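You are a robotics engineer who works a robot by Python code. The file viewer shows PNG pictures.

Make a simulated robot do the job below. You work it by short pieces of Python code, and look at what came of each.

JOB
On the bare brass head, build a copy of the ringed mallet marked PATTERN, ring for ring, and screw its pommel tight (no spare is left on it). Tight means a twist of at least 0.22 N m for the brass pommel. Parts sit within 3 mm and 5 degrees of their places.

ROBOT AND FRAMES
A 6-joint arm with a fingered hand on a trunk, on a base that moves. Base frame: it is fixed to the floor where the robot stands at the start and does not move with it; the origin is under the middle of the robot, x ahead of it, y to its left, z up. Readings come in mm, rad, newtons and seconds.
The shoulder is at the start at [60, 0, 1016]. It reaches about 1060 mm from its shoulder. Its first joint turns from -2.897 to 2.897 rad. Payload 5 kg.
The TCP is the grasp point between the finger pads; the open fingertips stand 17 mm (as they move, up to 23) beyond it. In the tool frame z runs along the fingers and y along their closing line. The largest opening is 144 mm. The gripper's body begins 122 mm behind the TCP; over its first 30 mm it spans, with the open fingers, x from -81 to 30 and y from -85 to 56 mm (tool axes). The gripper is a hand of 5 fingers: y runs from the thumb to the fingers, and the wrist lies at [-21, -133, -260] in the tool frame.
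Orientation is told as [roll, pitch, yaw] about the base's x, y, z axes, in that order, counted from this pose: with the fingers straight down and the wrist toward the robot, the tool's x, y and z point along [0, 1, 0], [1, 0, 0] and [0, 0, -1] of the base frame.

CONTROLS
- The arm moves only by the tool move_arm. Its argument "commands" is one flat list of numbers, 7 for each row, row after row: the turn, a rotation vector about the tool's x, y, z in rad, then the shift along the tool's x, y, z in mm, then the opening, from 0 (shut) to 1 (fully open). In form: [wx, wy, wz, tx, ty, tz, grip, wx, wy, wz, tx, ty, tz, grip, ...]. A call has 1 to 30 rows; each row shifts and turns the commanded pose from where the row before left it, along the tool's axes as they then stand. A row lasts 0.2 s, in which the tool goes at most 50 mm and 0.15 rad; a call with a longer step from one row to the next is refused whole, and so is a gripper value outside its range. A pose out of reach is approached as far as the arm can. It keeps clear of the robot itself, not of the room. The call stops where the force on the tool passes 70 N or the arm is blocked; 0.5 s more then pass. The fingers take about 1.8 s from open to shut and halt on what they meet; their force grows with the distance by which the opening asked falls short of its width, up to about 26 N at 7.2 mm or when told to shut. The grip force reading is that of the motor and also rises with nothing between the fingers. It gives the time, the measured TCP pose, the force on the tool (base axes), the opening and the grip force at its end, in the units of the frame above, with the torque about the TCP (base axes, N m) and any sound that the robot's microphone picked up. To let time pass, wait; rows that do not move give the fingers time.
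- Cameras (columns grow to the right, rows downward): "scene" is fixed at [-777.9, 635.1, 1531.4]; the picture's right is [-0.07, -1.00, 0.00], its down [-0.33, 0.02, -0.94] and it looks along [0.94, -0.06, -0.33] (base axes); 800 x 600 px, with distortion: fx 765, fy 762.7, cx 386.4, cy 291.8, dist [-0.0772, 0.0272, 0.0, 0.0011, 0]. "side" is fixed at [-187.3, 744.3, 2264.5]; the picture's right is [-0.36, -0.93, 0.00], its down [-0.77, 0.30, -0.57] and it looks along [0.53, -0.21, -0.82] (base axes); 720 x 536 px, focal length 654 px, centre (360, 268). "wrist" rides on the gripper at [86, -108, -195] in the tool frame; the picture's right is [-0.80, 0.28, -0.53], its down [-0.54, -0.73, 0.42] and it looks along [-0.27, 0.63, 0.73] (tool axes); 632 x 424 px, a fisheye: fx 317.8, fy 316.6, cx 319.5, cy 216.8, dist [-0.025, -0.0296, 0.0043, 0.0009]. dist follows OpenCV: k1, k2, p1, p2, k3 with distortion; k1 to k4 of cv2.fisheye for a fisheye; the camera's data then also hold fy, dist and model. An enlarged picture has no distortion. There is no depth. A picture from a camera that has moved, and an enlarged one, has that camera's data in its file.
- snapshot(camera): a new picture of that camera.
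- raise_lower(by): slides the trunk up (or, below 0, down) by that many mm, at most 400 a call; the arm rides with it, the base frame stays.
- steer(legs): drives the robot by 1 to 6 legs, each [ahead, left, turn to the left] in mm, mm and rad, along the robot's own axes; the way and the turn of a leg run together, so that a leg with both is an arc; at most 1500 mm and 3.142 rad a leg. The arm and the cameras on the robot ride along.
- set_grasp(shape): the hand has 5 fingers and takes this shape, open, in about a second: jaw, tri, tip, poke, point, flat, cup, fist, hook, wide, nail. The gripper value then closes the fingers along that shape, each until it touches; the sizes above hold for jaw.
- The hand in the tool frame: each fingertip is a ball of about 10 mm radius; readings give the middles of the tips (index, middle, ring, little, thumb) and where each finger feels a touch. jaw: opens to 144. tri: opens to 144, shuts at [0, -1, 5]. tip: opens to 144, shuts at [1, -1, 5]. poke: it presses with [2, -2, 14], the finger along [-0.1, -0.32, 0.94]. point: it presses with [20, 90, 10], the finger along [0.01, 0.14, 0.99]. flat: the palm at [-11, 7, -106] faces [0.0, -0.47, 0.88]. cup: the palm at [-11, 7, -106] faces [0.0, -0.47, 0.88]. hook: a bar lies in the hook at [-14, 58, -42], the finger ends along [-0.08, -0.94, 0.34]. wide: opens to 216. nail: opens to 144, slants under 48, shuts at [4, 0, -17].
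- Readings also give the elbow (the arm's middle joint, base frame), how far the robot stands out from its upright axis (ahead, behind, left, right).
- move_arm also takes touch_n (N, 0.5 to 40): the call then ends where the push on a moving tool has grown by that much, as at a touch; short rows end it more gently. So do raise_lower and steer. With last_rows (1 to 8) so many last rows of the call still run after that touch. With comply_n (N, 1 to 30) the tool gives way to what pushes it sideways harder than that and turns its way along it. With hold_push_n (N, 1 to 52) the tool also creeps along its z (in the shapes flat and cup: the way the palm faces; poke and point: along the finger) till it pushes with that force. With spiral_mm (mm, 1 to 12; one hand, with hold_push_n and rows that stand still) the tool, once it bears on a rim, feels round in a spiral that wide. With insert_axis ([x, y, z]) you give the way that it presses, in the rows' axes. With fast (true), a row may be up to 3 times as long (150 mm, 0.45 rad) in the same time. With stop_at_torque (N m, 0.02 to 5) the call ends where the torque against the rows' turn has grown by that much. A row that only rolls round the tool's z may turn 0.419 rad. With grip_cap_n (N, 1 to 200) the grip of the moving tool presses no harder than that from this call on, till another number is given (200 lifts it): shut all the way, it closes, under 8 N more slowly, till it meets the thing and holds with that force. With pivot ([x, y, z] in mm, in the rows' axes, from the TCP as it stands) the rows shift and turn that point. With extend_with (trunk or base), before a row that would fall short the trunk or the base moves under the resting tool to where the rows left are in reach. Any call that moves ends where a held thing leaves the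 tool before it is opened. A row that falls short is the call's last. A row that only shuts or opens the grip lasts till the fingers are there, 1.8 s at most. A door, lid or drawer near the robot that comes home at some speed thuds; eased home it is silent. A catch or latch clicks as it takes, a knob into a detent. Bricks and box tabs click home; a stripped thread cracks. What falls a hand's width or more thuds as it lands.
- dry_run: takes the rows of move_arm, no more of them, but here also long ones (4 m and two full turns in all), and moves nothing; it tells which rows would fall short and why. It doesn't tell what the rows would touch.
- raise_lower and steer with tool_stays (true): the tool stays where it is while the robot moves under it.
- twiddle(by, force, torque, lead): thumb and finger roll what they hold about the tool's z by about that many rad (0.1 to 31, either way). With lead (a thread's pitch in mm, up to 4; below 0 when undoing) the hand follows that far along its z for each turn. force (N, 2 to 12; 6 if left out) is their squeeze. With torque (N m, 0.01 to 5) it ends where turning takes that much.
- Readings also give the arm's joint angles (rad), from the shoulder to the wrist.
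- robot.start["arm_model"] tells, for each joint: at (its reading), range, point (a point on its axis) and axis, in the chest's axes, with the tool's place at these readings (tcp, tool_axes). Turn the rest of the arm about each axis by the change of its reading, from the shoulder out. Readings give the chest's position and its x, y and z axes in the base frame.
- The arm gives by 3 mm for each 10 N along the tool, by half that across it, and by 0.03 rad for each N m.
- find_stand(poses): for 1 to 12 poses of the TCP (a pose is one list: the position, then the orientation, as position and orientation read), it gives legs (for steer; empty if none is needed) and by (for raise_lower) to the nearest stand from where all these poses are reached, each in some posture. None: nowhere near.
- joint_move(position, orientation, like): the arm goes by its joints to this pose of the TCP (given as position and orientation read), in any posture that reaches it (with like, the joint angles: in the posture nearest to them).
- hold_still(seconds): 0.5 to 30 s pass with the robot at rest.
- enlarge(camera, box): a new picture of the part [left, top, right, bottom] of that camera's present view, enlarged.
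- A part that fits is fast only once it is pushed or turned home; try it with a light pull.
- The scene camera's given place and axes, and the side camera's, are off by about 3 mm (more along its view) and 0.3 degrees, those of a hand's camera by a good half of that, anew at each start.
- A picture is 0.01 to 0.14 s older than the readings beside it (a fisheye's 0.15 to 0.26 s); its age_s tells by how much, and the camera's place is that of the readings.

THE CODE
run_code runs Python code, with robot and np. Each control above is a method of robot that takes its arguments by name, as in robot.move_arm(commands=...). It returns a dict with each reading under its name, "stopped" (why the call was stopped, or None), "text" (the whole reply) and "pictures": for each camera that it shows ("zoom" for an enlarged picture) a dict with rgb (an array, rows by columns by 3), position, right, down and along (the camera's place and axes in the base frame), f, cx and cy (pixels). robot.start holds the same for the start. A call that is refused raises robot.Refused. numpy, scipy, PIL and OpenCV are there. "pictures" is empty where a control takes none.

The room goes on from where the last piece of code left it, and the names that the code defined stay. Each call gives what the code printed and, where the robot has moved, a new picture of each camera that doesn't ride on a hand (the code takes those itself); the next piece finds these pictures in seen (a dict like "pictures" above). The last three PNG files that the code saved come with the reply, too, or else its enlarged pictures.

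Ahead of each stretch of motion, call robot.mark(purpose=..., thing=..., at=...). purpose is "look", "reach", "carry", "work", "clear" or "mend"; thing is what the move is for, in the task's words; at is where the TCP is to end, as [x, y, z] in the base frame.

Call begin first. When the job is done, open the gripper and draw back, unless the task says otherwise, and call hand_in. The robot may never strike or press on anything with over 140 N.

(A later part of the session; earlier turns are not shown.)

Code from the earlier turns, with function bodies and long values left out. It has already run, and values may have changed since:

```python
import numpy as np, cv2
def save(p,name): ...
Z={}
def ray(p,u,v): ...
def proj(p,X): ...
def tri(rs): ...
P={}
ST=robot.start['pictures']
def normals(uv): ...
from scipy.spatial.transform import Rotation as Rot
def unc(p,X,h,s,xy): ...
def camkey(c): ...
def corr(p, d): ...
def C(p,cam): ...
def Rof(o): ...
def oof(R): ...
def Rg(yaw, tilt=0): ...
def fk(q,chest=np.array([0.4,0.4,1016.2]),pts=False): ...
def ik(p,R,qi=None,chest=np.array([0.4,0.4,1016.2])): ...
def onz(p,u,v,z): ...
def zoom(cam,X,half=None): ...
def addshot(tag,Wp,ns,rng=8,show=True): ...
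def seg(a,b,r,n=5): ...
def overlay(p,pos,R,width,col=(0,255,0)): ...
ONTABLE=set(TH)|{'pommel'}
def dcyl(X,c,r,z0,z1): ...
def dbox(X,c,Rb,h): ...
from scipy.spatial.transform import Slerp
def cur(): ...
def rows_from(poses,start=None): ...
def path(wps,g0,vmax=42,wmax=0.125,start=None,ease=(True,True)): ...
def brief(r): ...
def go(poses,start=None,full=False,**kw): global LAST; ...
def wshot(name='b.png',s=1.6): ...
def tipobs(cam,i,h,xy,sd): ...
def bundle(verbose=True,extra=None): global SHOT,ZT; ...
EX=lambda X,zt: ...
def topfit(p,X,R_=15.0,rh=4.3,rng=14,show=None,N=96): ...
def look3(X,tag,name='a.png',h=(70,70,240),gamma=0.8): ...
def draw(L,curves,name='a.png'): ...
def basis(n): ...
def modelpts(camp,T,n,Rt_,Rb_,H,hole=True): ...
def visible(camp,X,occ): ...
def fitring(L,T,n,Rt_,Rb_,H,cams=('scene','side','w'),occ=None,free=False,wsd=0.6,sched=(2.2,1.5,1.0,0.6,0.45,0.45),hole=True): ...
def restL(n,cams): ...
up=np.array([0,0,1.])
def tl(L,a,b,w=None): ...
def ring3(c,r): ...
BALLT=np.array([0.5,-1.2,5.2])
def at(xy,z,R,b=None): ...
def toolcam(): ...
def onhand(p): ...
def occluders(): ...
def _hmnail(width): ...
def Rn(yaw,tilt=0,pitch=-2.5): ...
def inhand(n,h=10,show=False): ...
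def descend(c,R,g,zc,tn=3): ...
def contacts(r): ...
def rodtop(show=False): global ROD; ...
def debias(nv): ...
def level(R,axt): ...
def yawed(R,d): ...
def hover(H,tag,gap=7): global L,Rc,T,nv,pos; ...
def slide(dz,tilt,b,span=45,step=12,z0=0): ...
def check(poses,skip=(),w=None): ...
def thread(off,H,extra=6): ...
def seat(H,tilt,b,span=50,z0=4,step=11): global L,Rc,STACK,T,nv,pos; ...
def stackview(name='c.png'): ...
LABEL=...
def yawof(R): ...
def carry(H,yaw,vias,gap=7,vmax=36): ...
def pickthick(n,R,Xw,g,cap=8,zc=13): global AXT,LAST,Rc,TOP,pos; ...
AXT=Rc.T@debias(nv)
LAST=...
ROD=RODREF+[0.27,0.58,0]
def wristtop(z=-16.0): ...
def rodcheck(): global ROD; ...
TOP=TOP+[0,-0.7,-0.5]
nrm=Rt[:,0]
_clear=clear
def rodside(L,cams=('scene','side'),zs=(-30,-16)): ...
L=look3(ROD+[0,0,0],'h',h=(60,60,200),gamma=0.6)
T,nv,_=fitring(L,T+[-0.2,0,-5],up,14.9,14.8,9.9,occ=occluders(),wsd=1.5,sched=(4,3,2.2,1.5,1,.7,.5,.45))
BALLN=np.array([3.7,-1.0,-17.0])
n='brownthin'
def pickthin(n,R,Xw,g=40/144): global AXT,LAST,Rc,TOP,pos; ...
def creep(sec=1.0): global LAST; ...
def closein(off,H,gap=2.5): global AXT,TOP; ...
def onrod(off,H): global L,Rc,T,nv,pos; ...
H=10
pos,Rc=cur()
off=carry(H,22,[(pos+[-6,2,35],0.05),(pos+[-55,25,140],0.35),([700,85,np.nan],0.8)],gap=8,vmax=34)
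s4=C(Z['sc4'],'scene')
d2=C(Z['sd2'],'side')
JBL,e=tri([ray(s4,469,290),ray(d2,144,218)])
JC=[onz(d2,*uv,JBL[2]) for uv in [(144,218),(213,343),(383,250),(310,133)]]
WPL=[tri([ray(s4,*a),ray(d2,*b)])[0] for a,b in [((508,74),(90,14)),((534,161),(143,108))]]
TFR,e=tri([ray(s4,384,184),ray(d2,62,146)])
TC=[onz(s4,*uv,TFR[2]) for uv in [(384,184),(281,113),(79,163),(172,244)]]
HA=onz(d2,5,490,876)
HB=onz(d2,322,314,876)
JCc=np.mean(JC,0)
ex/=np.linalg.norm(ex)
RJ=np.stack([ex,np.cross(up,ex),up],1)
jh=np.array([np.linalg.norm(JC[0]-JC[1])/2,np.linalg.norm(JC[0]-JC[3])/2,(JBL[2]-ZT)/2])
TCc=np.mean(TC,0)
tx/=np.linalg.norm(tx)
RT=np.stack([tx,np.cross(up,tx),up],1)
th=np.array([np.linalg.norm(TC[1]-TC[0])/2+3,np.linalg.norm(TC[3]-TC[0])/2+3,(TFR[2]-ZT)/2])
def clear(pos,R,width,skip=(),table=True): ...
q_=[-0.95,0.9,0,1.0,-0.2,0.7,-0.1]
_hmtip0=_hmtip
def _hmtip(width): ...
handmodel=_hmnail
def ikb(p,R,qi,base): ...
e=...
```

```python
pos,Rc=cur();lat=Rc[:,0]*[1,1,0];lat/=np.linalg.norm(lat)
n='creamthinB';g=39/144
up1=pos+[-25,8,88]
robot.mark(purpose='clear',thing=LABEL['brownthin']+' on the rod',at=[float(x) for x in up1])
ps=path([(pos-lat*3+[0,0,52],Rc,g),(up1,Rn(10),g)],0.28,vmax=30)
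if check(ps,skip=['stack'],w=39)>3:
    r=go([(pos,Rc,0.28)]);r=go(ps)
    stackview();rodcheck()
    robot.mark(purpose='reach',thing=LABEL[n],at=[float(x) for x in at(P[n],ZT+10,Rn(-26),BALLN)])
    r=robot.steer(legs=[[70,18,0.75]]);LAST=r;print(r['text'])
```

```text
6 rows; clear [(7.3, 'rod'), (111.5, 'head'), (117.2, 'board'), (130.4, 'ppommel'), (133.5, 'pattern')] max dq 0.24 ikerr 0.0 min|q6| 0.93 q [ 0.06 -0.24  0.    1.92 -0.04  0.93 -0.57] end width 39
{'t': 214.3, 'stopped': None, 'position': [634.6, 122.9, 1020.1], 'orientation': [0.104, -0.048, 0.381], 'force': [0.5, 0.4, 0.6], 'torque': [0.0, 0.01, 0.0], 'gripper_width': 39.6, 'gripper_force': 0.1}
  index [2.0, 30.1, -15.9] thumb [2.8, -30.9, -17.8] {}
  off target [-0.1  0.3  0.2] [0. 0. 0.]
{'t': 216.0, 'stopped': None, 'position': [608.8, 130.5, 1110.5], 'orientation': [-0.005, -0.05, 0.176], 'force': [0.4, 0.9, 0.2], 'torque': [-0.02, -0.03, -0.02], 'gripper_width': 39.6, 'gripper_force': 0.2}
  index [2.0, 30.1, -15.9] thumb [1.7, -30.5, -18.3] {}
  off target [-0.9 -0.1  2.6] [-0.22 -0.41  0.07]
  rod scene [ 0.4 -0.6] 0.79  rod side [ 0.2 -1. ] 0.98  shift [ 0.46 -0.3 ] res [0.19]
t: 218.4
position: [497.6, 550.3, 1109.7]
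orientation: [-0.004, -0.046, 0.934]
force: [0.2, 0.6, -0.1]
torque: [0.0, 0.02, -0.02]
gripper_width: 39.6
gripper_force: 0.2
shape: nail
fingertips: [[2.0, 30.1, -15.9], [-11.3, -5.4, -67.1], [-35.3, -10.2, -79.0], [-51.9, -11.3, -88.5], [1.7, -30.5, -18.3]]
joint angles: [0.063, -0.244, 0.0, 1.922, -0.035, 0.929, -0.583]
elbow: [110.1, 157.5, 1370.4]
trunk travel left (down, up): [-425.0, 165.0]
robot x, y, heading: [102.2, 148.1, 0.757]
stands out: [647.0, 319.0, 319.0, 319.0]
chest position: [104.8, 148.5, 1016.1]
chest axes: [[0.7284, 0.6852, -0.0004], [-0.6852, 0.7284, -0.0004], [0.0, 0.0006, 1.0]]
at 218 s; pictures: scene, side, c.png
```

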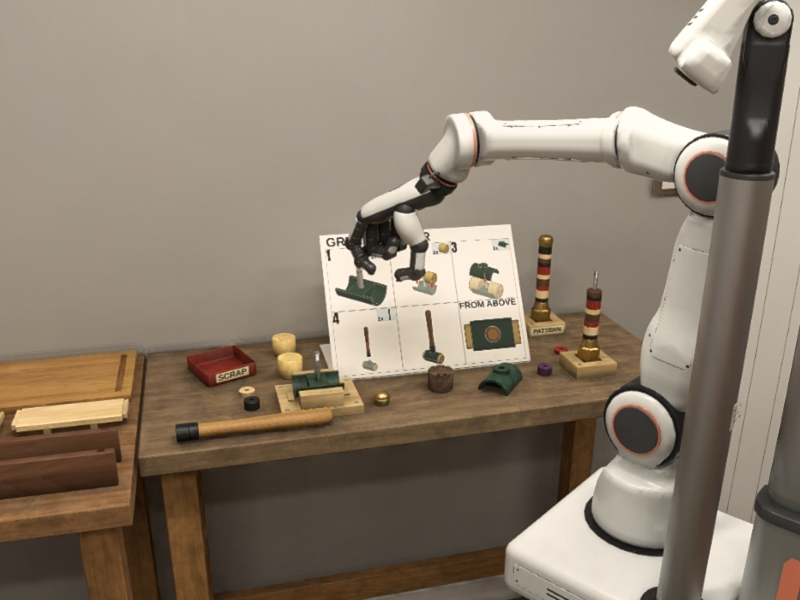

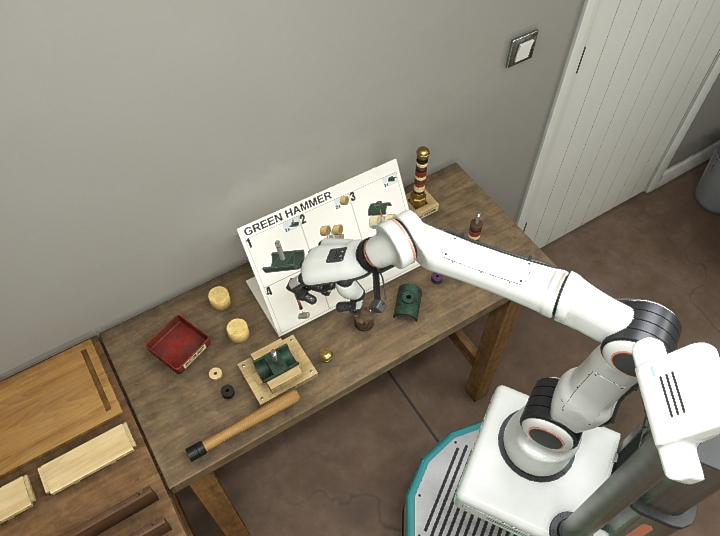

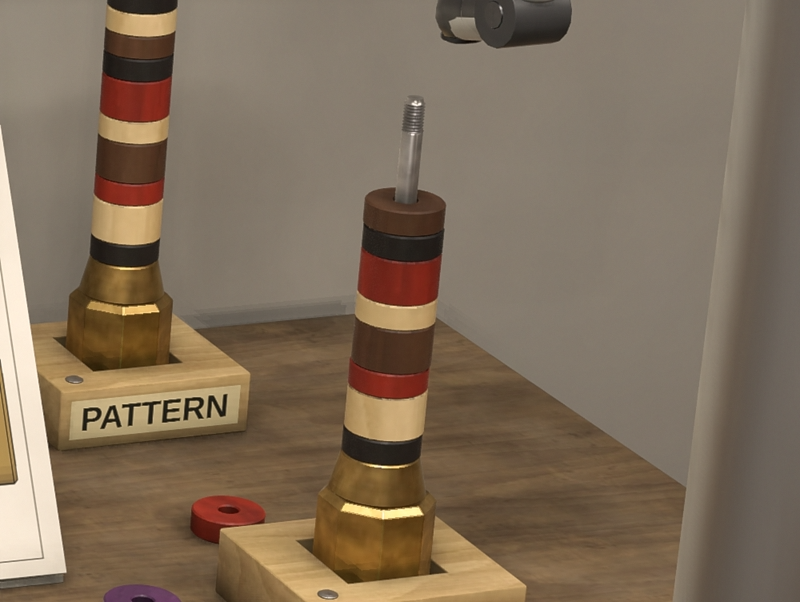

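```python
_ik=ik
def ik(p,R,qi=None,chest=None):
    A=np.array(LAST['chest axes']).T;c=np.array(LAST['chest position'],float)
    return _ik(A.T@(p-c),A.T@R,qi,np.zeros(3))
pos,Rc=cur();print(ik(pos,Rc,LAST['joint angles']))
R=Rn(-26);pre=at(P[n],ZT+42,R,BALLN)
ps=path([(np.array([535,700,1060.]),Rn(15),g),(np.array([560,795,965.]),Rn(-20),g),(pre,R,g)],g,vmax=40,wmax=0.13)
print(robot.dry_run(commands=rows_from(ps+[(at(P[n],ZT+8,R,BALLN),R,g)]))['text'])
if check(ps,skip=[n],w=39)>5:
    r=go(ps);Xw=inhand(n)
    pos,Rc=cur();save(zoom('side',pos+[-20,0,20],half=75),'a.png');save(zoom('scene',pos+[-30,0,40],half=90),'c.png')
```

```text
(array([ 0.06192998, -0.24768618,  0.        ,  1.92640951, -0.03455841,
        0.92834674, -0.58294431]), np.float64(3.1378603140221037e-13))
every row is in reach
fingertips at the last pose, as now bent (base frame): [[593.0, 799.0, 868.0], [553.0, 803.0, 918.0], [538.0, 785.0, 929.0], [528.0, 771.0, 938.0], [538.0, 826.0, 868.0]]
15 rows; clear [(20.5, 'vice'), (21.6, 'blackthick'), (23.7, 'tray'), (27.5, 'wplug1'), (44.0, 'jig')] max dq 0.29 ikerr 0.0 min|q6| 0.87 q [-0.42  0.95  0.    0.83 -1.23  1.73  1.22] end width 39
{'t': 222.6, 'stopped': None, 'position': [565.3, 810.8, 885.2], 'orientation': [0.0, -0.042, -0.457], 'force': [-0.1, 0.8, 0.8], 'torque': [0.02, 0.02, -0.01], 'gripper_width': 39.6, 'gripper_force': 0.0}
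  index [2.0, 30.1, -15.9] thumb [1.7, -30.5, -18.3] {}
  off target [0.5 1.  0.2] [ 0.04  0.08 -0.18]
seen [564.8 815.7 869.9] vs [564.8 813.9 869.9] 4.37 0.48
at 223 s; pictures: scene, side, b.png, a.png, c.png
```

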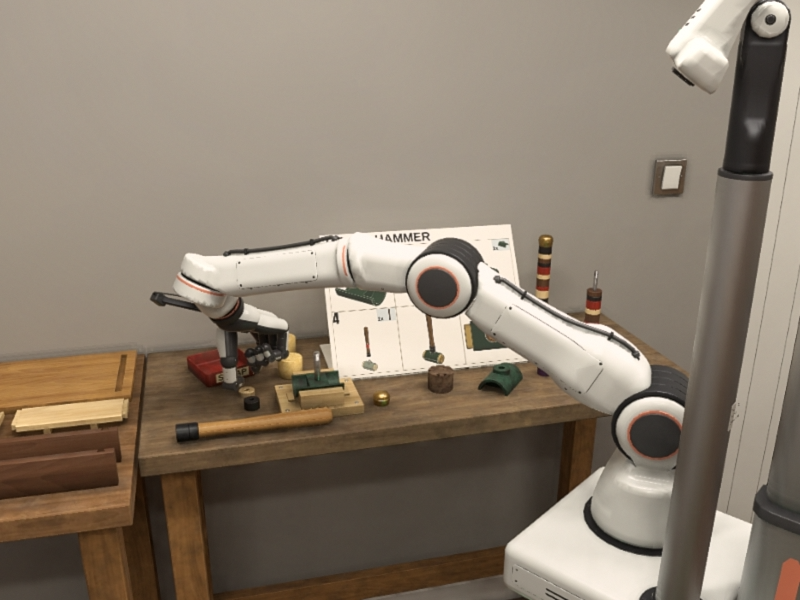

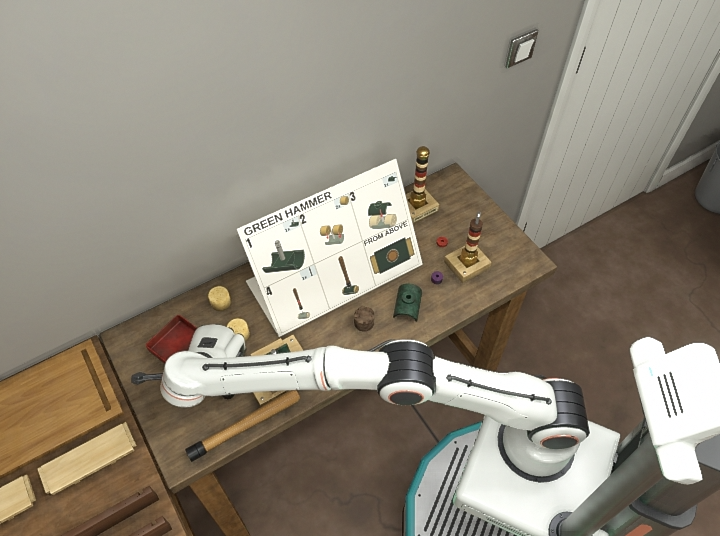

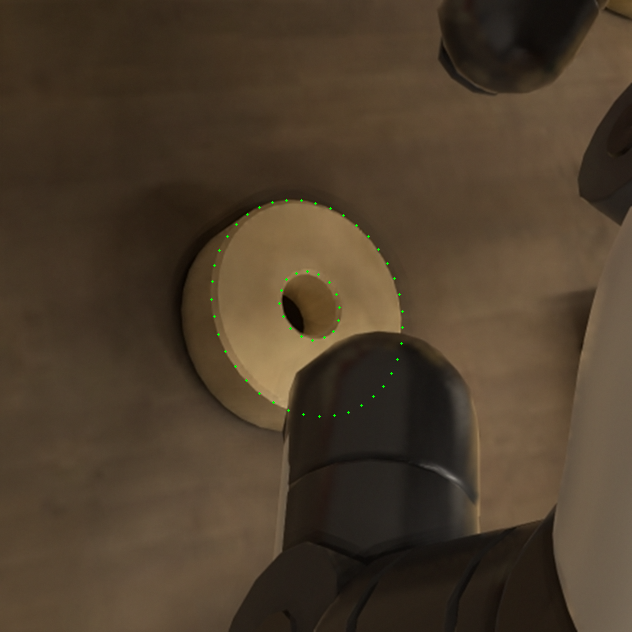

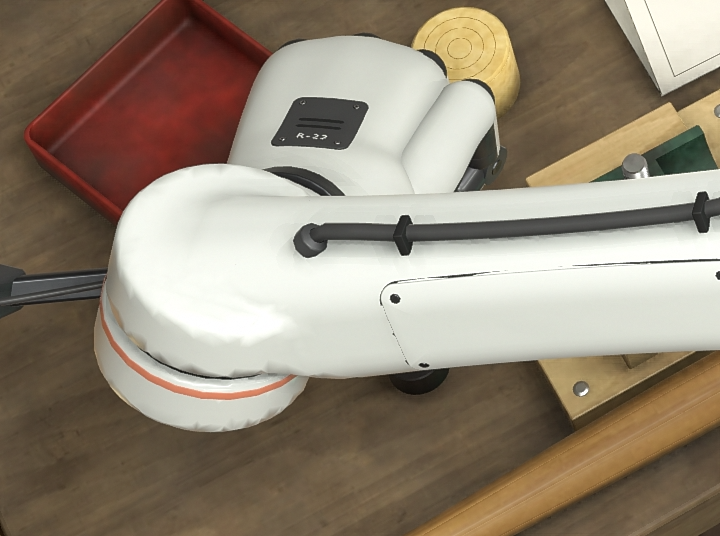

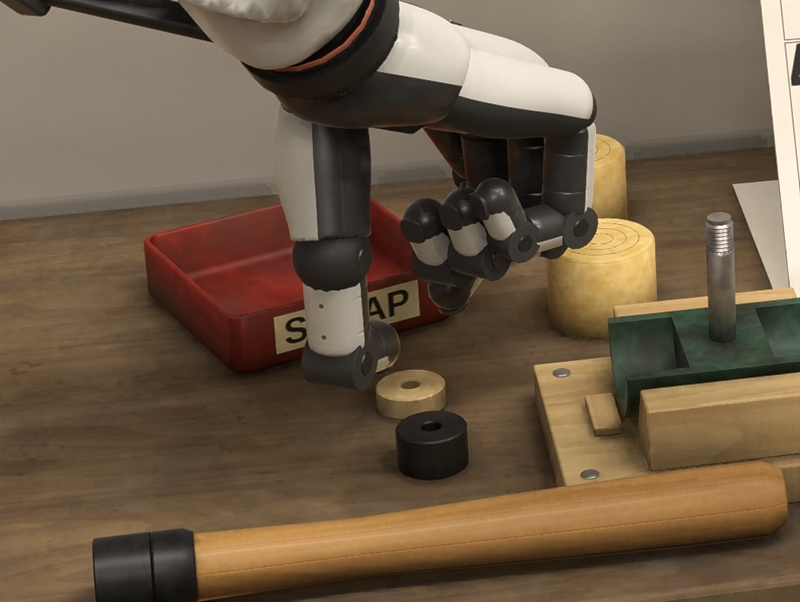

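```python
ps_=C(zoom('scene',pos+[-30,0,40],half=90),'scene');pd_=C(zoom('side',pos+[-20,0,20],half=75),'side')
K,e=tri([ray(ps_,580,228),ray(pd_,500,158)]);print('knuckle',K.round(1),e,'tool',((K-pos)@Rc).round(1))
Wc,e=tri([ray(ps_,602,238),ray(pd_,463,42)]);print('plug',Wc.round(1),e,WPL[1])
print('horizontal gap',np.linalg.norm((K-Wc)[:2])-25.5,'final knuckle z',K[2]-32)
for d in np.linspace(0,22,3): print((K+Rc[:,0]*d).round(1),round(np.linalg.norm((K+Rc[:,0]*d-Wc)[:2])-25.5-10,1))
```

```text
knuckle [554.4 734.3 947.2] [1.7643759095124936, 1.7643759095122409] tool [-73.4  26.6 -61. ]
plug [651.2 732.8 899.2] [0.9193455133830714, 0.9193455133833183] [649.13943394 733.74705412 901.1013446 ]
horizontal gap 71.24437424212545 final knuckle z 915.2417310940897
[554.4 734.3 947.2] 61.2
[559.3 744.2 947.2] 57.1
[564.2 754.1 947.2] 54.1
at 223 s; pictures: 545_zoom.png, 546_zoom.png
```

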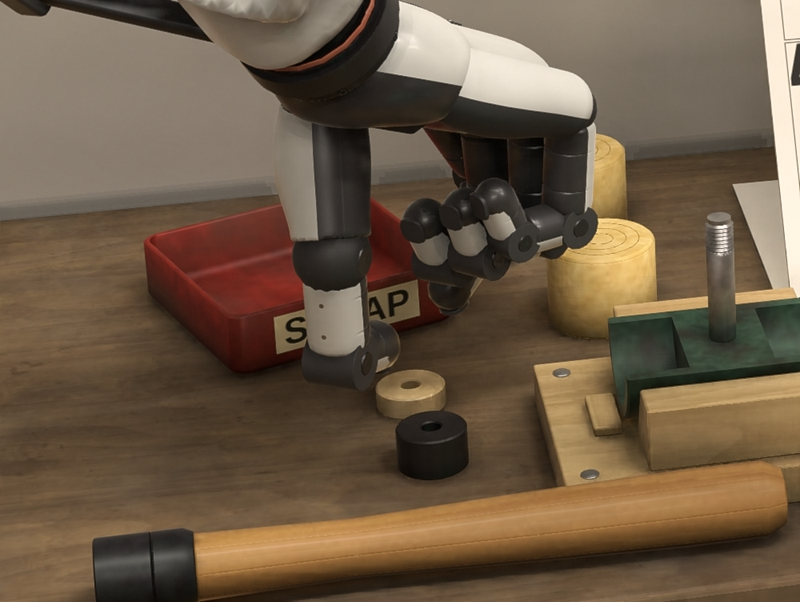

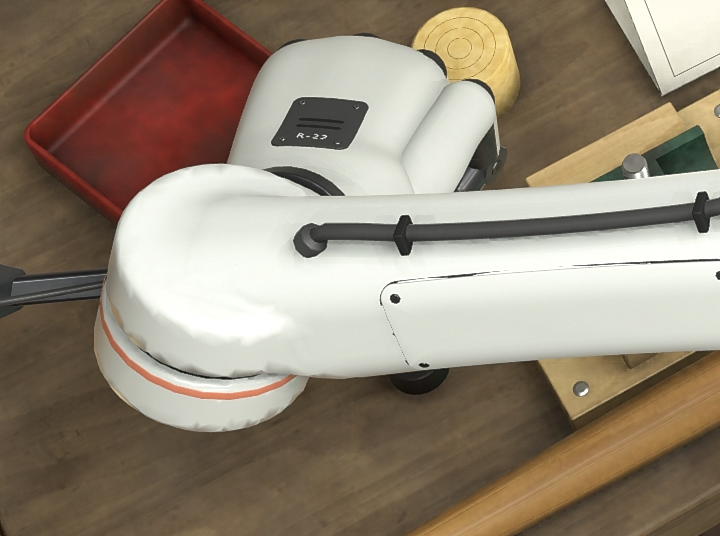

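```python
ok=pickthin(n,R,Xw,g);print(ok)
```

```text
{'t': 224.9, 'stopped': "stopped in row 7: the force on the tool changed by as much as was asked; the commanded pose now lies on the row's line, as far along as the tool got", 'position': [565.0, 809.9, 855.4], 'orientation': [0.001, -0.043, -0.459], 'force': [0.8, -0.2, 0.8], 'torque': [-0.01, 0.01, -0.02], 'gripper_width': 39.6, 'gripper_force': 0.2}
  index [2.0, 30.1, -15.9] thumb [1.7, -30.5, -18.3] {'touch': [None, None, None, None, [2.1, -33.3, -7.3]]}
  off target [ 0.2 -1.3  7.9] [ 0.07  0.01 -0.3 ]
  no touch 0
  finger 4 ball h 12.5 touch-ball (tool) [ 0.4 -2.8 11. ] below by deg 78.0
top in tool [  4.5  -2.  -16.1] 0.43
{'t': 225.7, 'stopped': None, 'position': [564.4, 811.6, 855.2], 'orientation': [0.0, -0.045, -0.455], 'force': [-0.4, 0.8, 1.1], 'torque': [0.02, 0.01, -0.02], 'gripper_width': 39.6, 'gripper_force': 0.0}
  index [2.0, 30.1, -15.9] thumb [1.7, -30.5, -18.3] {'touch': [None, None, None, None, [1.7, -31.9, -6.7]]}
  off target [-1.1  0.6 -0.5] [-0.1  -0.08  0.23]
top in tool [  3.   -0.2 -16. ] 0.41
{'t': 227.8, 'stopped': None, 'position': [565.6, 812.1, 853.9], 'orientation': [0.003, -0.045, -0.451], 'force': [-2.0, 0.5, 5.3], 'torque': [0.07, 0.07, 0.04], 'gripper_width': 22.9, 'gripper_force': 4.7}
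  index [4.5, 20.0, -15.6] thumb [2.9, -24.9, -18.2] {'touch': [[6.4, 11.7, -13.5], None, None, None, [1.4, -20.3, -12.1]]}
  finger 0 ball h 10.5 touch-ball (tool) [ 1.9 -8.3  2.1] below by deg 16.3
  finger 4 ball h 11.1 touch-ball (tool) [-1.5  4.6  6.1] below by deg 49.2
{'t': 228.7, 'stopped': None, 'position': [563.8, 812.2, 863.4], 'orientation': [0.0, -0.047, -0.453], 'force': [-0.4, -0.1, -0.4], 'torque': [0.0, -0.04, -0.01], 'gripper_width': 22.4, 'gripper_force': 4.3}
  index [4.5, 20.0, -15.6] thumb [2.9, -24.9, -18.2] {'touch': [[4.5, 12.4, -14.9], None, None, None, [1.6, -16.6, -16.2]]}
  off target [-1.8  0.1 -3.5] [-0.2  -0.03 -0.12]
  finger 0 ball h 20.0 touch-ball (tool) [ 0.  -7.6  0.7] below by deg 8.0
  finger 4 ball h 20.5 touch-ball (tool) [-1.3  8.3  2. ] below by deg 10.7
top in tool [  3.5   0.3 -16. ] 0.38
True
at 229 s; pictures: scene, side, b.png
```

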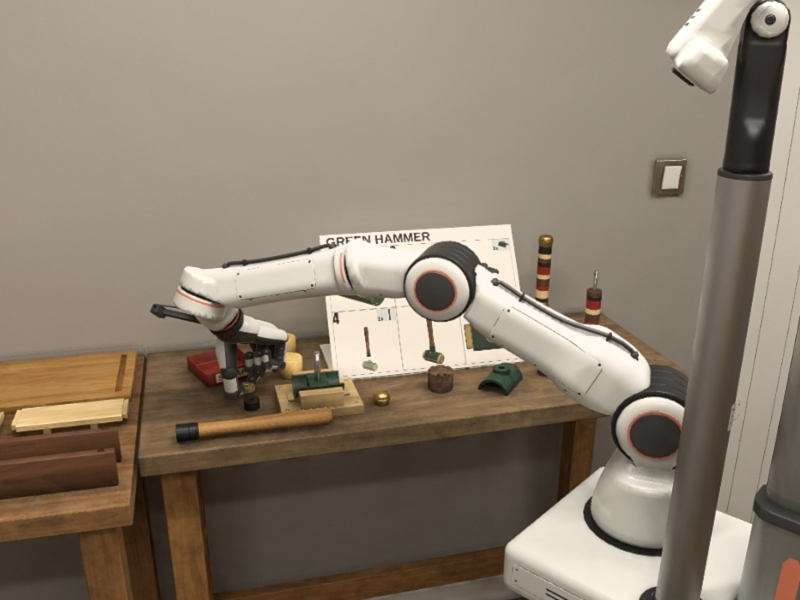

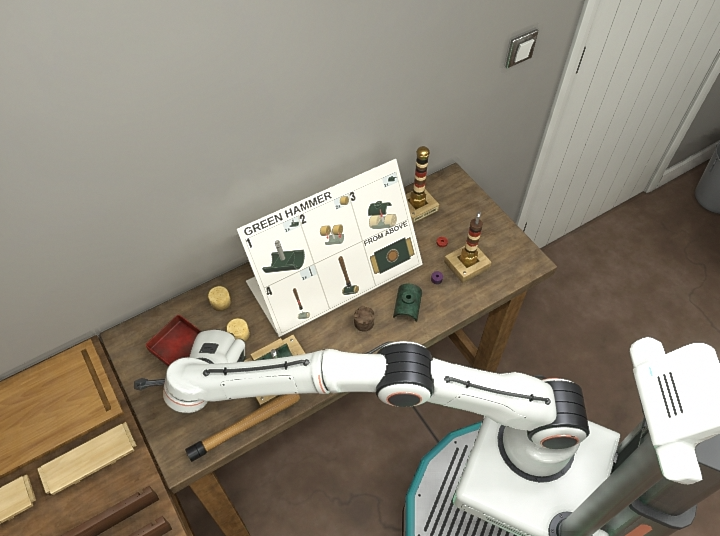

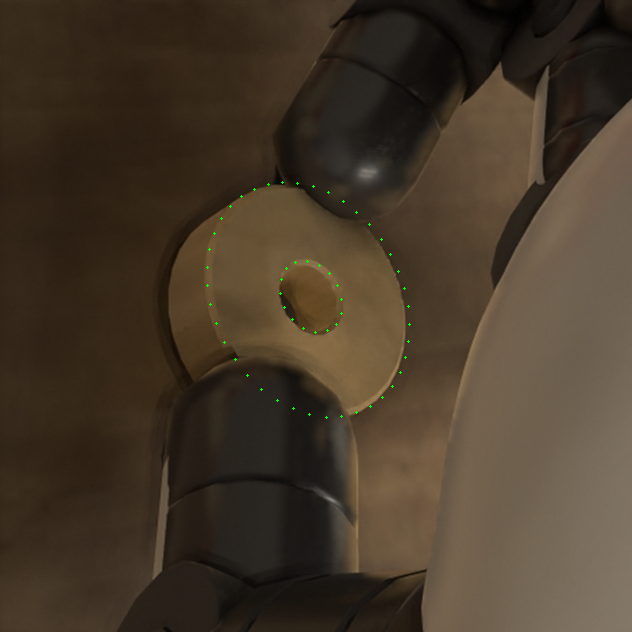

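```python
ONTABLE.discard(n);H=10;pos,Rc=cur()
off=carry(H,22,[(pos+[-1,0,35],0.0),(pos+[-8,-35,135],0.08),([565,560,1050],0.45),([595,260,np.nan],0.88)],gap=9,vmax=40)
if off is not None: rodside(L)
```

```text
part-rod 9.0
23 rows; clear [(11.8, 'vice'), (12.8, 'blackthick'), (15.0, 'rod'), (20.8, 'tray'), (27.9, 'wplug1')] max dq 0.27 ikerr 0.0 min|q6| 0.85 q [ 1.14 -0.17  0.    1.93  0.29  1.09 -1.31] end width 24
{'t': 234.3, 'stopped': None, 'position': [636.4, 120.7, 1079.7], 'orientation': [-0.003, -0.043, 0.38], 'force': [0.0, 0.4, -0.1], 'torque': [0.01, 0.0, 0.0], 'gripper_width': 21.8, 'gripper_force': 4.9}
  index [4.5, 20.0, -15.6] thumb [2.9, -24.9, -18.2] {'touch': [[4.8, 12.8, -14.9], None, None, None, [1.9, -16.2, -16.2]]}
  off target [1.9 0.4 0.2] [-0.24  0.15 -0.24]
  finger 0 ball h 236.2 touch-ball (tool) [ 0.3 -7.2  0.7] below by deg 8.0
  finger 4 ball h 236.9 touch-ball (tool) [-1.   8.7  2. ] below by deg 10.4
top [ 635.48  121.12 1096.  ] lean deg [-0.12 -0.42] dims [15.04 14.8   9.9 ] wrist off [ 0.37  1.4  -0.66] n [54, 76, 60] med 0.35
rod - ring bottom [-2.69  1.58 -9.85]
  scene shift -0.25 dir [-0.35 -0.97] expected 0.13
  side shift -0.05 dir [-0.61 -0.81] expected -0.04
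at 234 s; pictures: scene, side, a.png
```

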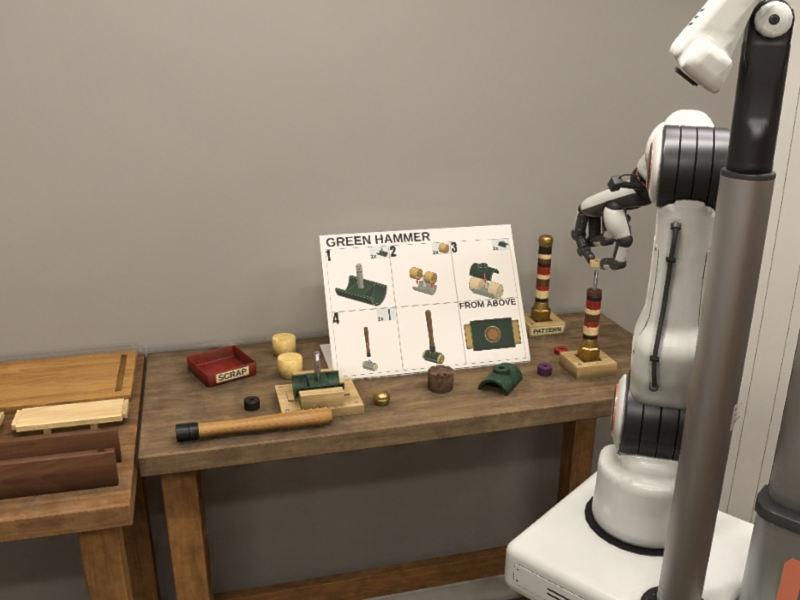

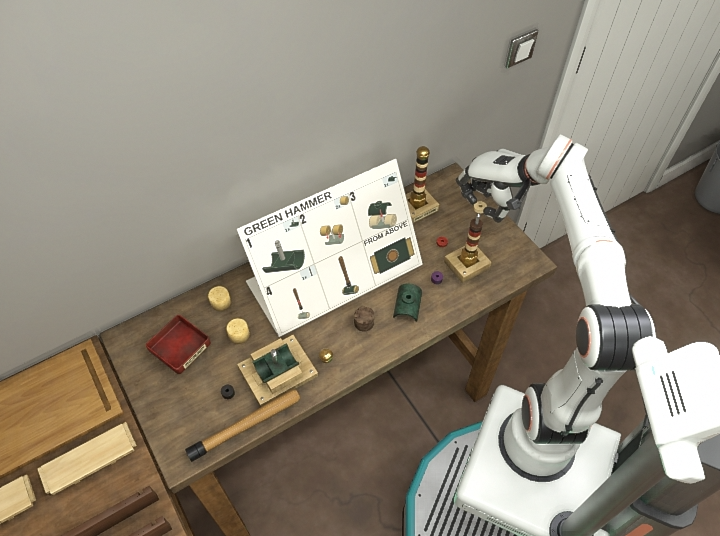

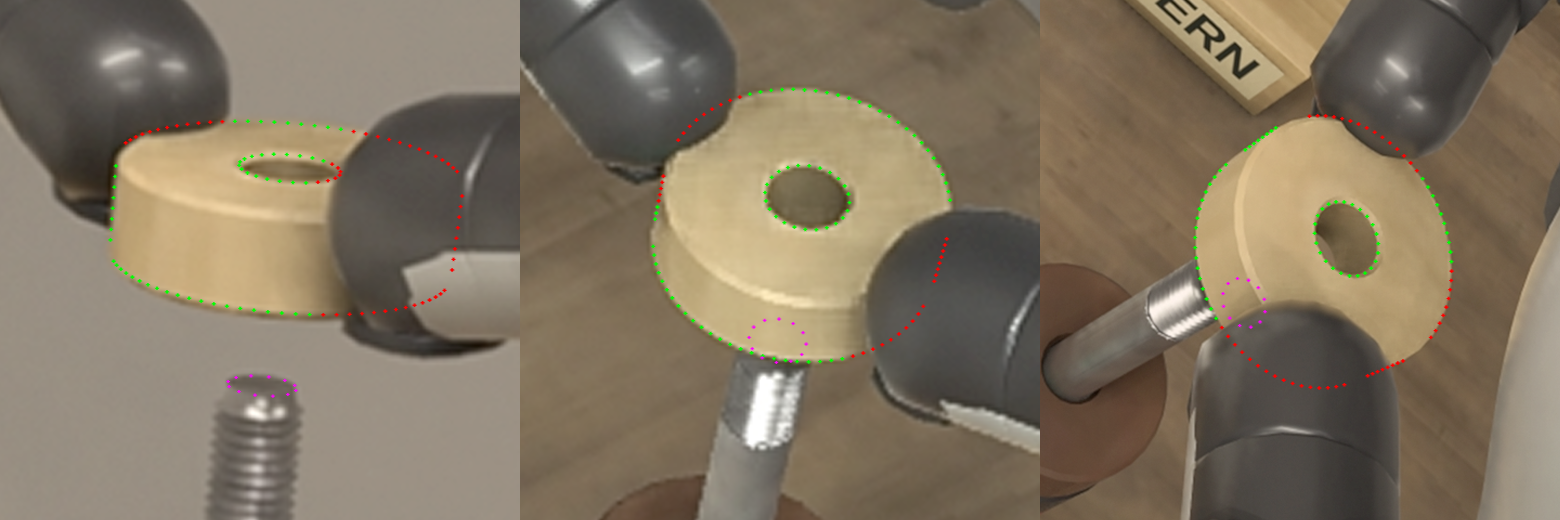

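```python
ok=onrod(off,H);print(ok)
if ok: r=seat(10,4,[3.3,-1.5,-16.0],span=12,z0=0,step=8)
handmodel=_hmtip
for yaw in [0,15,30,45,60,75,90,105,120]:
    R=Rn(yaw,0,-1);p_=at(P['blackthick'],ZT+13,R,BALLT);q,e=ik(p_,R,[-0.3,0.7,0,1.2,-0.3,0.7,0])
    print('  ',yaw,clear(p_,R,42,skip=['blackthick'],table=False)[:3],q.round(2),round(e))
handmodel=_hmnail
for yaw in [0,10,20,30,40]:
    R=Rn(yaw);p_=at(P['blackthick'],ZT+12,R,BALLN)
    print(' nail',yaw,clear(p_,R,40,skip=['blackthick'],table=False)[:3])
```

```text
{'t': 235.4, 'stopped': None, 'position': [634.7, 122.1, 1073.0], 'orientation': [0.003, -0.049, 0.38], 'force': [0.1, 0.6, 0.4], 'torque': [-0.03, -0.01, -0.01], 'gripper_width': 21.8, 'gripper_force': 4.8}
  index [4.5, 20.0, -15.6] thumb [2.9, -24.9, -18.2] {'touch': [[4.9, 13.3, -14.7], None, None, None, [2.6, -15.7, -16.0]]}
  off target [ 1.  -0.2  0.6] [ 0.45 -0.19  0.02]
top [ 632.84  122.45 1088.11] lean deg [-0.89 -1.46] dims [15.05 14.8   9.9 ] wrist off [ 0.32  1.4  -0.04] n [54, 78, 62] med 0.44
rod - ring bottom [-0.18  0.07 -1.96]
{'t': 237.0, 'stopped': None, 'position': [633.3, 122.1, 1053.3], 'orientation': [0.003, -0.048, 0.38], 'force': [0.8, 0.0, -0.2], 'torque': [0.03, 0.02, -0.01], 'gripper_width': 21.8, 'gripper_force': 5.6}
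  index [4.5, 20.0, -15.6] thumb [2.9, -24.9, -18.2] {'touch': [[5.2, 13.5, -15.3], None, None, None, [1.7, -15.8, -15.9]]}
  off target [-1.2 -0.1 -1.7] [-0.02  0.05  0.  ]
  finger 0 ball h 209.9 touch-ball (tool) [ 0.7 -6.5  0.3] below by deg 5.3
  finger 4 ball h 210.4 touch-ball (tool) [-1.2  9.1  2.3] below by deg 11.4
top [ 632.12  122.95 1069.09] lean deg [-0.79 -0.21] dims [14.91 14.81  9.9 ] wrist off [-0.05  1.51 -1.28] n [40, 52, 38] med 0.38
top-rod [-0.5  0.2 -7.1] in tool [  1.3  -0.  -15.8] [  0.7   0.  -16.3]
True
5 rows; clear [(3.7, 'rod'), (118.7, 'head'), (122.9, 'board'), (137.3, 'ppommel'), (140.8, 'pattern')] max dq 0.03 ikerr 0.0 min|q6| 1.04 q [ 1.16 -0.12  0.    2.01  0.41  1.04 -1.38] end width 24
{'t': 238.4, 'stopped': None, 'position': [632.9, 121.9, 1032.5], 'orientation': [0.072, -0.049, 0.379], 'force': [-0.8, 0.5, 0.0], 'torque': [-0.02, -0.01, -0.03], 'gripper_width': 21.8, 'gripper_force': 4.9}
  index [4.5, 20.0, -15.6] thumb [2.9, -24.9, -18.2] {'touch': [[5.0, 13.3, -14.9], None, None, None, [2.4, -16.1, -15.8]]}
  off target [ 0.  -1.2  2. ] [-0.02 -0.08  0.13]
  finger 0 ball h 189.4 touch-ball (tool) [ 0.5 -6.7  0.7] below by deg 8.4
  finger 4 ball h 189.7 touch-ball (tool) [-0.5  8.8  2.4] below by deg 12.6
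top [ 632.88  122.56 1047.2 ] lean deg [ 0.15 -2.81] dims [14.9 14.8  9.9] wrist off [-0.03  0.93 -1.9 ] n [40, 50, 39] med 0.33
off seat [ 0.21 -0.23  0.9 ]
   0 [(11.6, 'vice'), (28.0, 'handle'), (33.5, 'jig')] [-0.45  0.64  0.    1.38 -1.07  1.18  1.26] 0
   15 [(17.2, 'vice'), (27.6, 'handle'), (35.1, 'jig')] [-0.42  0.56  0.    1.5  -1.    0.92  1.14] 0
   30 [(21.6, 'vice'), (26.7, 'jig'), (29.8, 'handle')] [-0.37  0.51  0.    1.59 -0.85  0.67  0.91] 0
   45 [(19.0, 'jig'), (29.5, 'vice'), (34.6, 'handle')] [-0.3   0.48  0.    1.63 -0.54  0.49  0.48] 0
   60 [(12.7, 'jig'), (34.6, 'vice'), (41.6, 'handle')] [-0.24  0.49  0.    1.62 -0.02  0.43 -0.23] 0
   75 [(8.3, 'jig'), (28.4, 'vice'), (46.4, 'tray')] [-0.18  0.52  0.    1.57  0.37  0.55 -0.9 ] 0
   90 [(5.9, 'jig'), (24.9, 'vice'), (45.0, 'tray')] [-0.14  0.58  0.    1.47  0.48  0.77 -1.34] 0
   105 [(5.7, 'jig'), (24.4, 'vice'), (45.9, 'bolt')] [-0.1   0.67  0.    1.33  0.45  1.02 -1.65] 0
   120 [(7.7, 'jig'), (26.9, 'vice'), (50.2, 'bolt')] [-0.09  0.77  0.    1.16  0.36  1.29 -1.91] 0
 nail 0 [(1.3, 'vice'), (4.3, 'handle'), (16.8, 'jig')]
 nail 10 [(4.2, 'handle'), (7.9, 'vice'), (17.2, 'jig')]
 nail 20 [(5.9, 'handle'), (10.0, 'vice'), (17.8, 'jig')]
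 nail 30 [(9.3, 'handle'), (11.6, 'jig'), (13.9, 'vice')]
 nail 40 [(2.7, 'jig'), (14.4, 'handle'), (17.9, 'vice')]
at 238 s; pictures: scene, side, a.png
```

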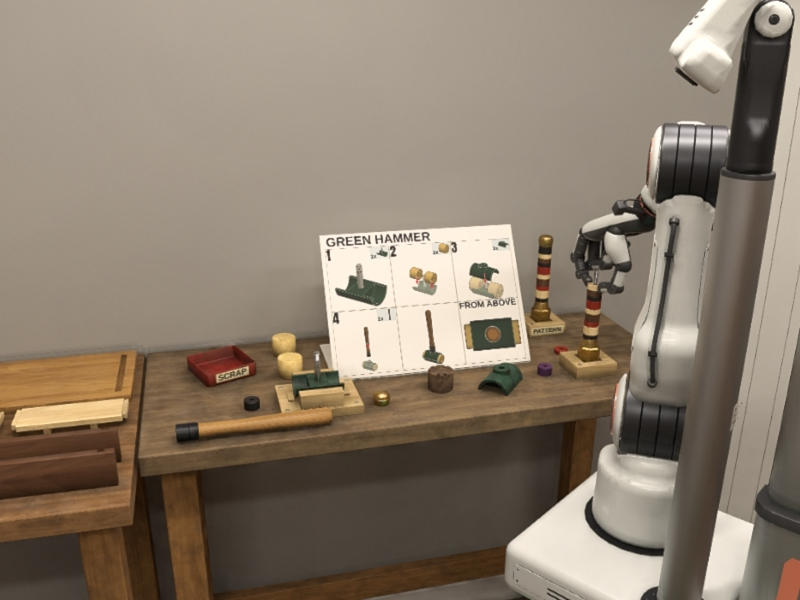

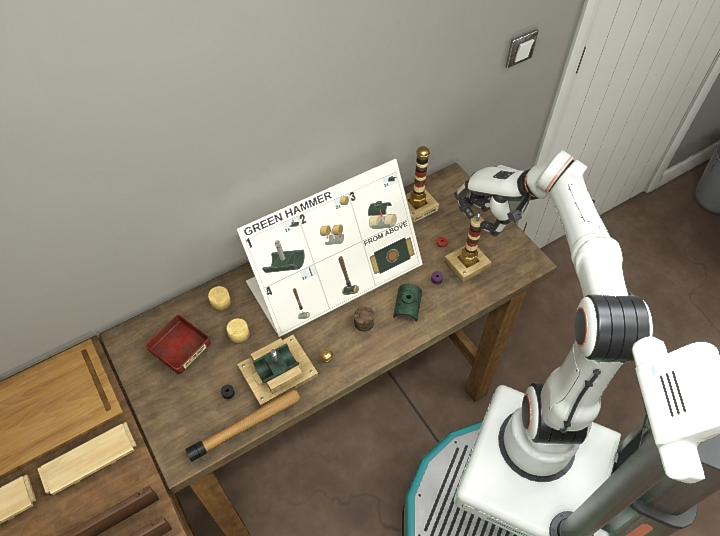

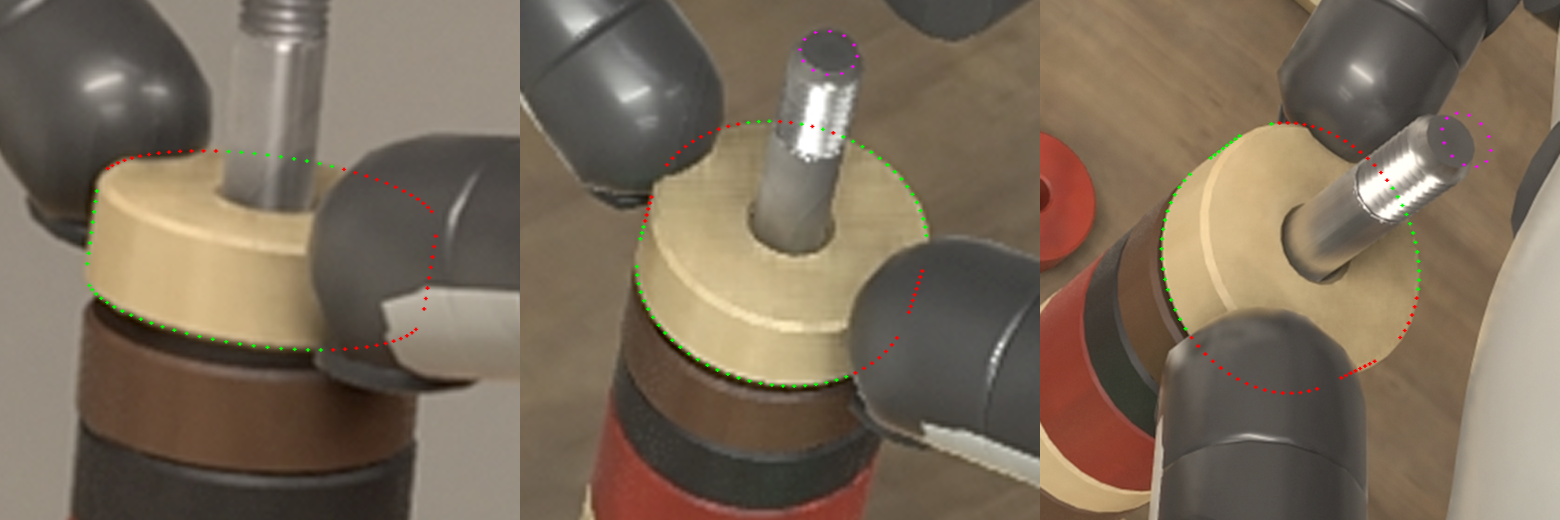

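```python
import inspect
print(cur())
print(LAST['text'])
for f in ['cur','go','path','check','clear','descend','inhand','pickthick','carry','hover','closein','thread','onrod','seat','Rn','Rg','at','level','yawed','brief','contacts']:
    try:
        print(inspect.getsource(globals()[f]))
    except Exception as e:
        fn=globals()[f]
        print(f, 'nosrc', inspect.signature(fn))
```

```text
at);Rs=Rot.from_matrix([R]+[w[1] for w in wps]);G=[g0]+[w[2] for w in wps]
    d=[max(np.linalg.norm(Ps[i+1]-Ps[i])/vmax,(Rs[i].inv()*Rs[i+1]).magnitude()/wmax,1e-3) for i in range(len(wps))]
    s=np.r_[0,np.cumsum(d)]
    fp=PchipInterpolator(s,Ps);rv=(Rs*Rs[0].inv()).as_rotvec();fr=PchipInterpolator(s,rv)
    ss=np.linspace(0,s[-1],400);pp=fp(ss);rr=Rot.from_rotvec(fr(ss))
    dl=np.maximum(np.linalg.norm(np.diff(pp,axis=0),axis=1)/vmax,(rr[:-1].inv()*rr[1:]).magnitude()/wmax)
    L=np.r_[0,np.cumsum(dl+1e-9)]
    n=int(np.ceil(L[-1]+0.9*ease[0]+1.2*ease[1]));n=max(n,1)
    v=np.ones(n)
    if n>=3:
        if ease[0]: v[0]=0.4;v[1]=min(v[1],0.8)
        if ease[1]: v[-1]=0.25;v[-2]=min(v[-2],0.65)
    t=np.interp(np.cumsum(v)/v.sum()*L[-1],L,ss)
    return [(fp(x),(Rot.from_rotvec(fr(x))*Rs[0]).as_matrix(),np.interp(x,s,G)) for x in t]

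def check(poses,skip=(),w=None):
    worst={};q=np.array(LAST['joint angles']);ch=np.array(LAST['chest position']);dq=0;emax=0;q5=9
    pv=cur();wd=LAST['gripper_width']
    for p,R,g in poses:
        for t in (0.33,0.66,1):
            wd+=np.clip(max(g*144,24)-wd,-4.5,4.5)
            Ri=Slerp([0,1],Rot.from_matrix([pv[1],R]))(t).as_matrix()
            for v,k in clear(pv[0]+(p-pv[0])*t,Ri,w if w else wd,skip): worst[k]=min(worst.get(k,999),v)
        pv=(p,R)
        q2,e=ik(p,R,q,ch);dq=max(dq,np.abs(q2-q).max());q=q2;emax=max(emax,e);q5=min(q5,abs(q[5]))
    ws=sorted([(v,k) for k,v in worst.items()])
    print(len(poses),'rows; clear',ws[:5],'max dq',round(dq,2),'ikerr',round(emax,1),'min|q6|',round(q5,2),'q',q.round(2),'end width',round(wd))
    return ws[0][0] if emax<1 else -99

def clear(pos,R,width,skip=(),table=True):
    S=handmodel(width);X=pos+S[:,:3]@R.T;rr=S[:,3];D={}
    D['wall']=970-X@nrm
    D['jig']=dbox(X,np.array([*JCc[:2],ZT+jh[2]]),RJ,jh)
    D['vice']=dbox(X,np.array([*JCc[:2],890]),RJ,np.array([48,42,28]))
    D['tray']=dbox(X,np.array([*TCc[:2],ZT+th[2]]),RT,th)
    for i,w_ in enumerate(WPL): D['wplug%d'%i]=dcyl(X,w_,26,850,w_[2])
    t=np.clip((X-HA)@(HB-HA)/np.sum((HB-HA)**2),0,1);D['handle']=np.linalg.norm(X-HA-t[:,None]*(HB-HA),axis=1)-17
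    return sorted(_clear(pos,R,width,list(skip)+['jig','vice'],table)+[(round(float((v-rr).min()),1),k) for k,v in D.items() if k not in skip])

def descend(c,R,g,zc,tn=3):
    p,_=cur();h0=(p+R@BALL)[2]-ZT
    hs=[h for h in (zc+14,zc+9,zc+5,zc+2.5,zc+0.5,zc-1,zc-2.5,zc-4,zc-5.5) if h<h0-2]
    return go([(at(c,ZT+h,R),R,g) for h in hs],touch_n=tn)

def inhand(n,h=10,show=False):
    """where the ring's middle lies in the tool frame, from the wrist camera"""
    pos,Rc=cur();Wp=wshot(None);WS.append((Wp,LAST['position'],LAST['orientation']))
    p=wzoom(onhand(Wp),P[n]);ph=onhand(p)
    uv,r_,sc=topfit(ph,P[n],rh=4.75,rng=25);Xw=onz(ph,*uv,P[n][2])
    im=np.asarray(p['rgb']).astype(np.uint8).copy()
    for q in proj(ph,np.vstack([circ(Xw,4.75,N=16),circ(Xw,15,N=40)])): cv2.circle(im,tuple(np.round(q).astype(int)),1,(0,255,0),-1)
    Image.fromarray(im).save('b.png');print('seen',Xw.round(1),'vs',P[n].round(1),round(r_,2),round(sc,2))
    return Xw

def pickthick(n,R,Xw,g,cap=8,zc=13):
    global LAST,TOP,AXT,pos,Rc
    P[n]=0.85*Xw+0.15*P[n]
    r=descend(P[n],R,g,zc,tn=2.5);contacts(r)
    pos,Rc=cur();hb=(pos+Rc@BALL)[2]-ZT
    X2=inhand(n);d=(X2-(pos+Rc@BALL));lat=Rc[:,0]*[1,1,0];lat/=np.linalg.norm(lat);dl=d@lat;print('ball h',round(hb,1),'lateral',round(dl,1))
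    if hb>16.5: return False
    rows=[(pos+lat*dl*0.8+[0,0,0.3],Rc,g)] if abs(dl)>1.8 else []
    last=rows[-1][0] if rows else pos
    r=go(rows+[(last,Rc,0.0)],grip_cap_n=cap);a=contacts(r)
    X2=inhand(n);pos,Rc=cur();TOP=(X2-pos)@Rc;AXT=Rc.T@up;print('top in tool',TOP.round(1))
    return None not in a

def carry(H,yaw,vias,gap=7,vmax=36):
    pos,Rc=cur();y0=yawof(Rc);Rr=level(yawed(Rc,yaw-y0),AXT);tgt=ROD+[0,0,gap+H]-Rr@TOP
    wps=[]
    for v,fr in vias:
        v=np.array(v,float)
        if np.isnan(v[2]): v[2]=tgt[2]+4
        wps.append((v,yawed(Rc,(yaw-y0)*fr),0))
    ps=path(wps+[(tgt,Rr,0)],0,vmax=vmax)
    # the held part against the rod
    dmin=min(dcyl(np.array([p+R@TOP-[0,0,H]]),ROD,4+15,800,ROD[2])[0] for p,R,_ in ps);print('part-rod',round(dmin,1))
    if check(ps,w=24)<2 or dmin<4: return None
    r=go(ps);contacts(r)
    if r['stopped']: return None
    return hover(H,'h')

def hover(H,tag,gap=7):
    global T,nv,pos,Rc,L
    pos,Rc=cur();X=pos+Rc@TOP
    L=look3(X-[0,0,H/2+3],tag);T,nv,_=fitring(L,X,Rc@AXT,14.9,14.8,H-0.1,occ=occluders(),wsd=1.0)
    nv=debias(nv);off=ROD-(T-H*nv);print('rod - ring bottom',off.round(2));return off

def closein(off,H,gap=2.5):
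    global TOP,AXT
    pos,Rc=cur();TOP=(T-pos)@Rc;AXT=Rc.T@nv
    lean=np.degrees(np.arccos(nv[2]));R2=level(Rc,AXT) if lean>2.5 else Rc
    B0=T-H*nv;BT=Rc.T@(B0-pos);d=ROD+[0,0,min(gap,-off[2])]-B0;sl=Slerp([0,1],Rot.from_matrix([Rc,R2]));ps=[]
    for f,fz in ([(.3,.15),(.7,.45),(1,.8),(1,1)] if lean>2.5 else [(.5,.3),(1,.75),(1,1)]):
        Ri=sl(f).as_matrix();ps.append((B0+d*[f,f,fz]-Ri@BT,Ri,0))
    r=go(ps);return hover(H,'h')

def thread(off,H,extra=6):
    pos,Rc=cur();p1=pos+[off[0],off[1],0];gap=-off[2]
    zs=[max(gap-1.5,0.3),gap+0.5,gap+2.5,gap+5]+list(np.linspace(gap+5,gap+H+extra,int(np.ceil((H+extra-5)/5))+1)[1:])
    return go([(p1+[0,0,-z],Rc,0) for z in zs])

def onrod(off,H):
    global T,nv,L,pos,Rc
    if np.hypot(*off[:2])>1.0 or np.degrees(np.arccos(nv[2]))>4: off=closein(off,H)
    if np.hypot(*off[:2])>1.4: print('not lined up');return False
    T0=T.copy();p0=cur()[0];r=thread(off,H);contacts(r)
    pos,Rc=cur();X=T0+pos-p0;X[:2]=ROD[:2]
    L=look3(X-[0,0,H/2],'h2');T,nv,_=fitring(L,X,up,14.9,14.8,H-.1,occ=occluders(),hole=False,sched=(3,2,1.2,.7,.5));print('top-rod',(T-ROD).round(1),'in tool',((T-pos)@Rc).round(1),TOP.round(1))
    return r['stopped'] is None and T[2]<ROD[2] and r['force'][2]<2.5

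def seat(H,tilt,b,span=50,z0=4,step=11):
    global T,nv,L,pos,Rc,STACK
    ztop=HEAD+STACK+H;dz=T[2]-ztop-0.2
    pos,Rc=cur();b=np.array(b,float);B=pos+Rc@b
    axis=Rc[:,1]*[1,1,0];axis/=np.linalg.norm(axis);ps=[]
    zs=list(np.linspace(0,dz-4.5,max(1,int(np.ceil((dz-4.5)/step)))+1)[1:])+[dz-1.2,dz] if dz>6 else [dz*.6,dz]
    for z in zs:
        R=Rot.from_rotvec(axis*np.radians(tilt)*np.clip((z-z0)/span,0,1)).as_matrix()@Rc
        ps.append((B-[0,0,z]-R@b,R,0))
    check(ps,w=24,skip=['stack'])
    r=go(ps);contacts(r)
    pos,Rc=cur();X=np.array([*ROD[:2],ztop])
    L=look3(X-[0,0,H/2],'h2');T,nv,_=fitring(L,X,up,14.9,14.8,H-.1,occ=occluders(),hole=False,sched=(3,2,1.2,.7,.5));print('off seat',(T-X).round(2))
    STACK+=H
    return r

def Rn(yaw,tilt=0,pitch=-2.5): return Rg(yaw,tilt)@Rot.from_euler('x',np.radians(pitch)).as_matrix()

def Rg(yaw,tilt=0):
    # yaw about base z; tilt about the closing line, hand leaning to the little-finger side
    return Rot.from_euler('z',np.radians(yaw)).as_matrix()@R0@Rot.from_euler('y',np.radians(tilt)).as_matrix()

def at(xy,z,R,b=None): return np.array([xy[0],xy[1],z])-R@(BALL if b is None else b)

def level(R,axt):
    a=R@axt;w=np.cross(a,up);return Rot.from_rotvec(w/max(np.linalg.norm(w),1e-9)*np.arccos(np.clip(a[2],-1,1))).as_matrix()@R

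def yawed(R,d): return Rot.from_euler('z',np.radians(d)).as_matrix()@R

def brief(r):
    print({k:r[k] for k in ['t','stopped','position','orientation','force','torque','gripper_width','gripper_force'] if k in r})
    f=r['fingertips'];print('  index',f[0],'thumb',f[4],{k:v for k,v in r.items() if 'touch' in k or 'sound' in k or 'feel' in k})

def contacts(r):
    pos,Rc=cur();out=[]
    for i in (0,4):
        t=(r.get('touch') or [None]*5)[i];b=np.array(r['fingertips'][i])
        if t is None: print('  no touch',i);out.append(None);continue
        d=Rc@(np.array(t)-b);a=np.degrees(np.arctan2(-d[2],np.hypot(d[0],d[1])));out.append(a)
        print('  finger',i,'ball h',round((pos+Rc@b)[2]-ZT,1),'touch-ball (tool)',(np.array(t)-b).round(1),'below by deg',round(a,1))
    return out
at 238 s; pictures: none, as the robot has not moved
```

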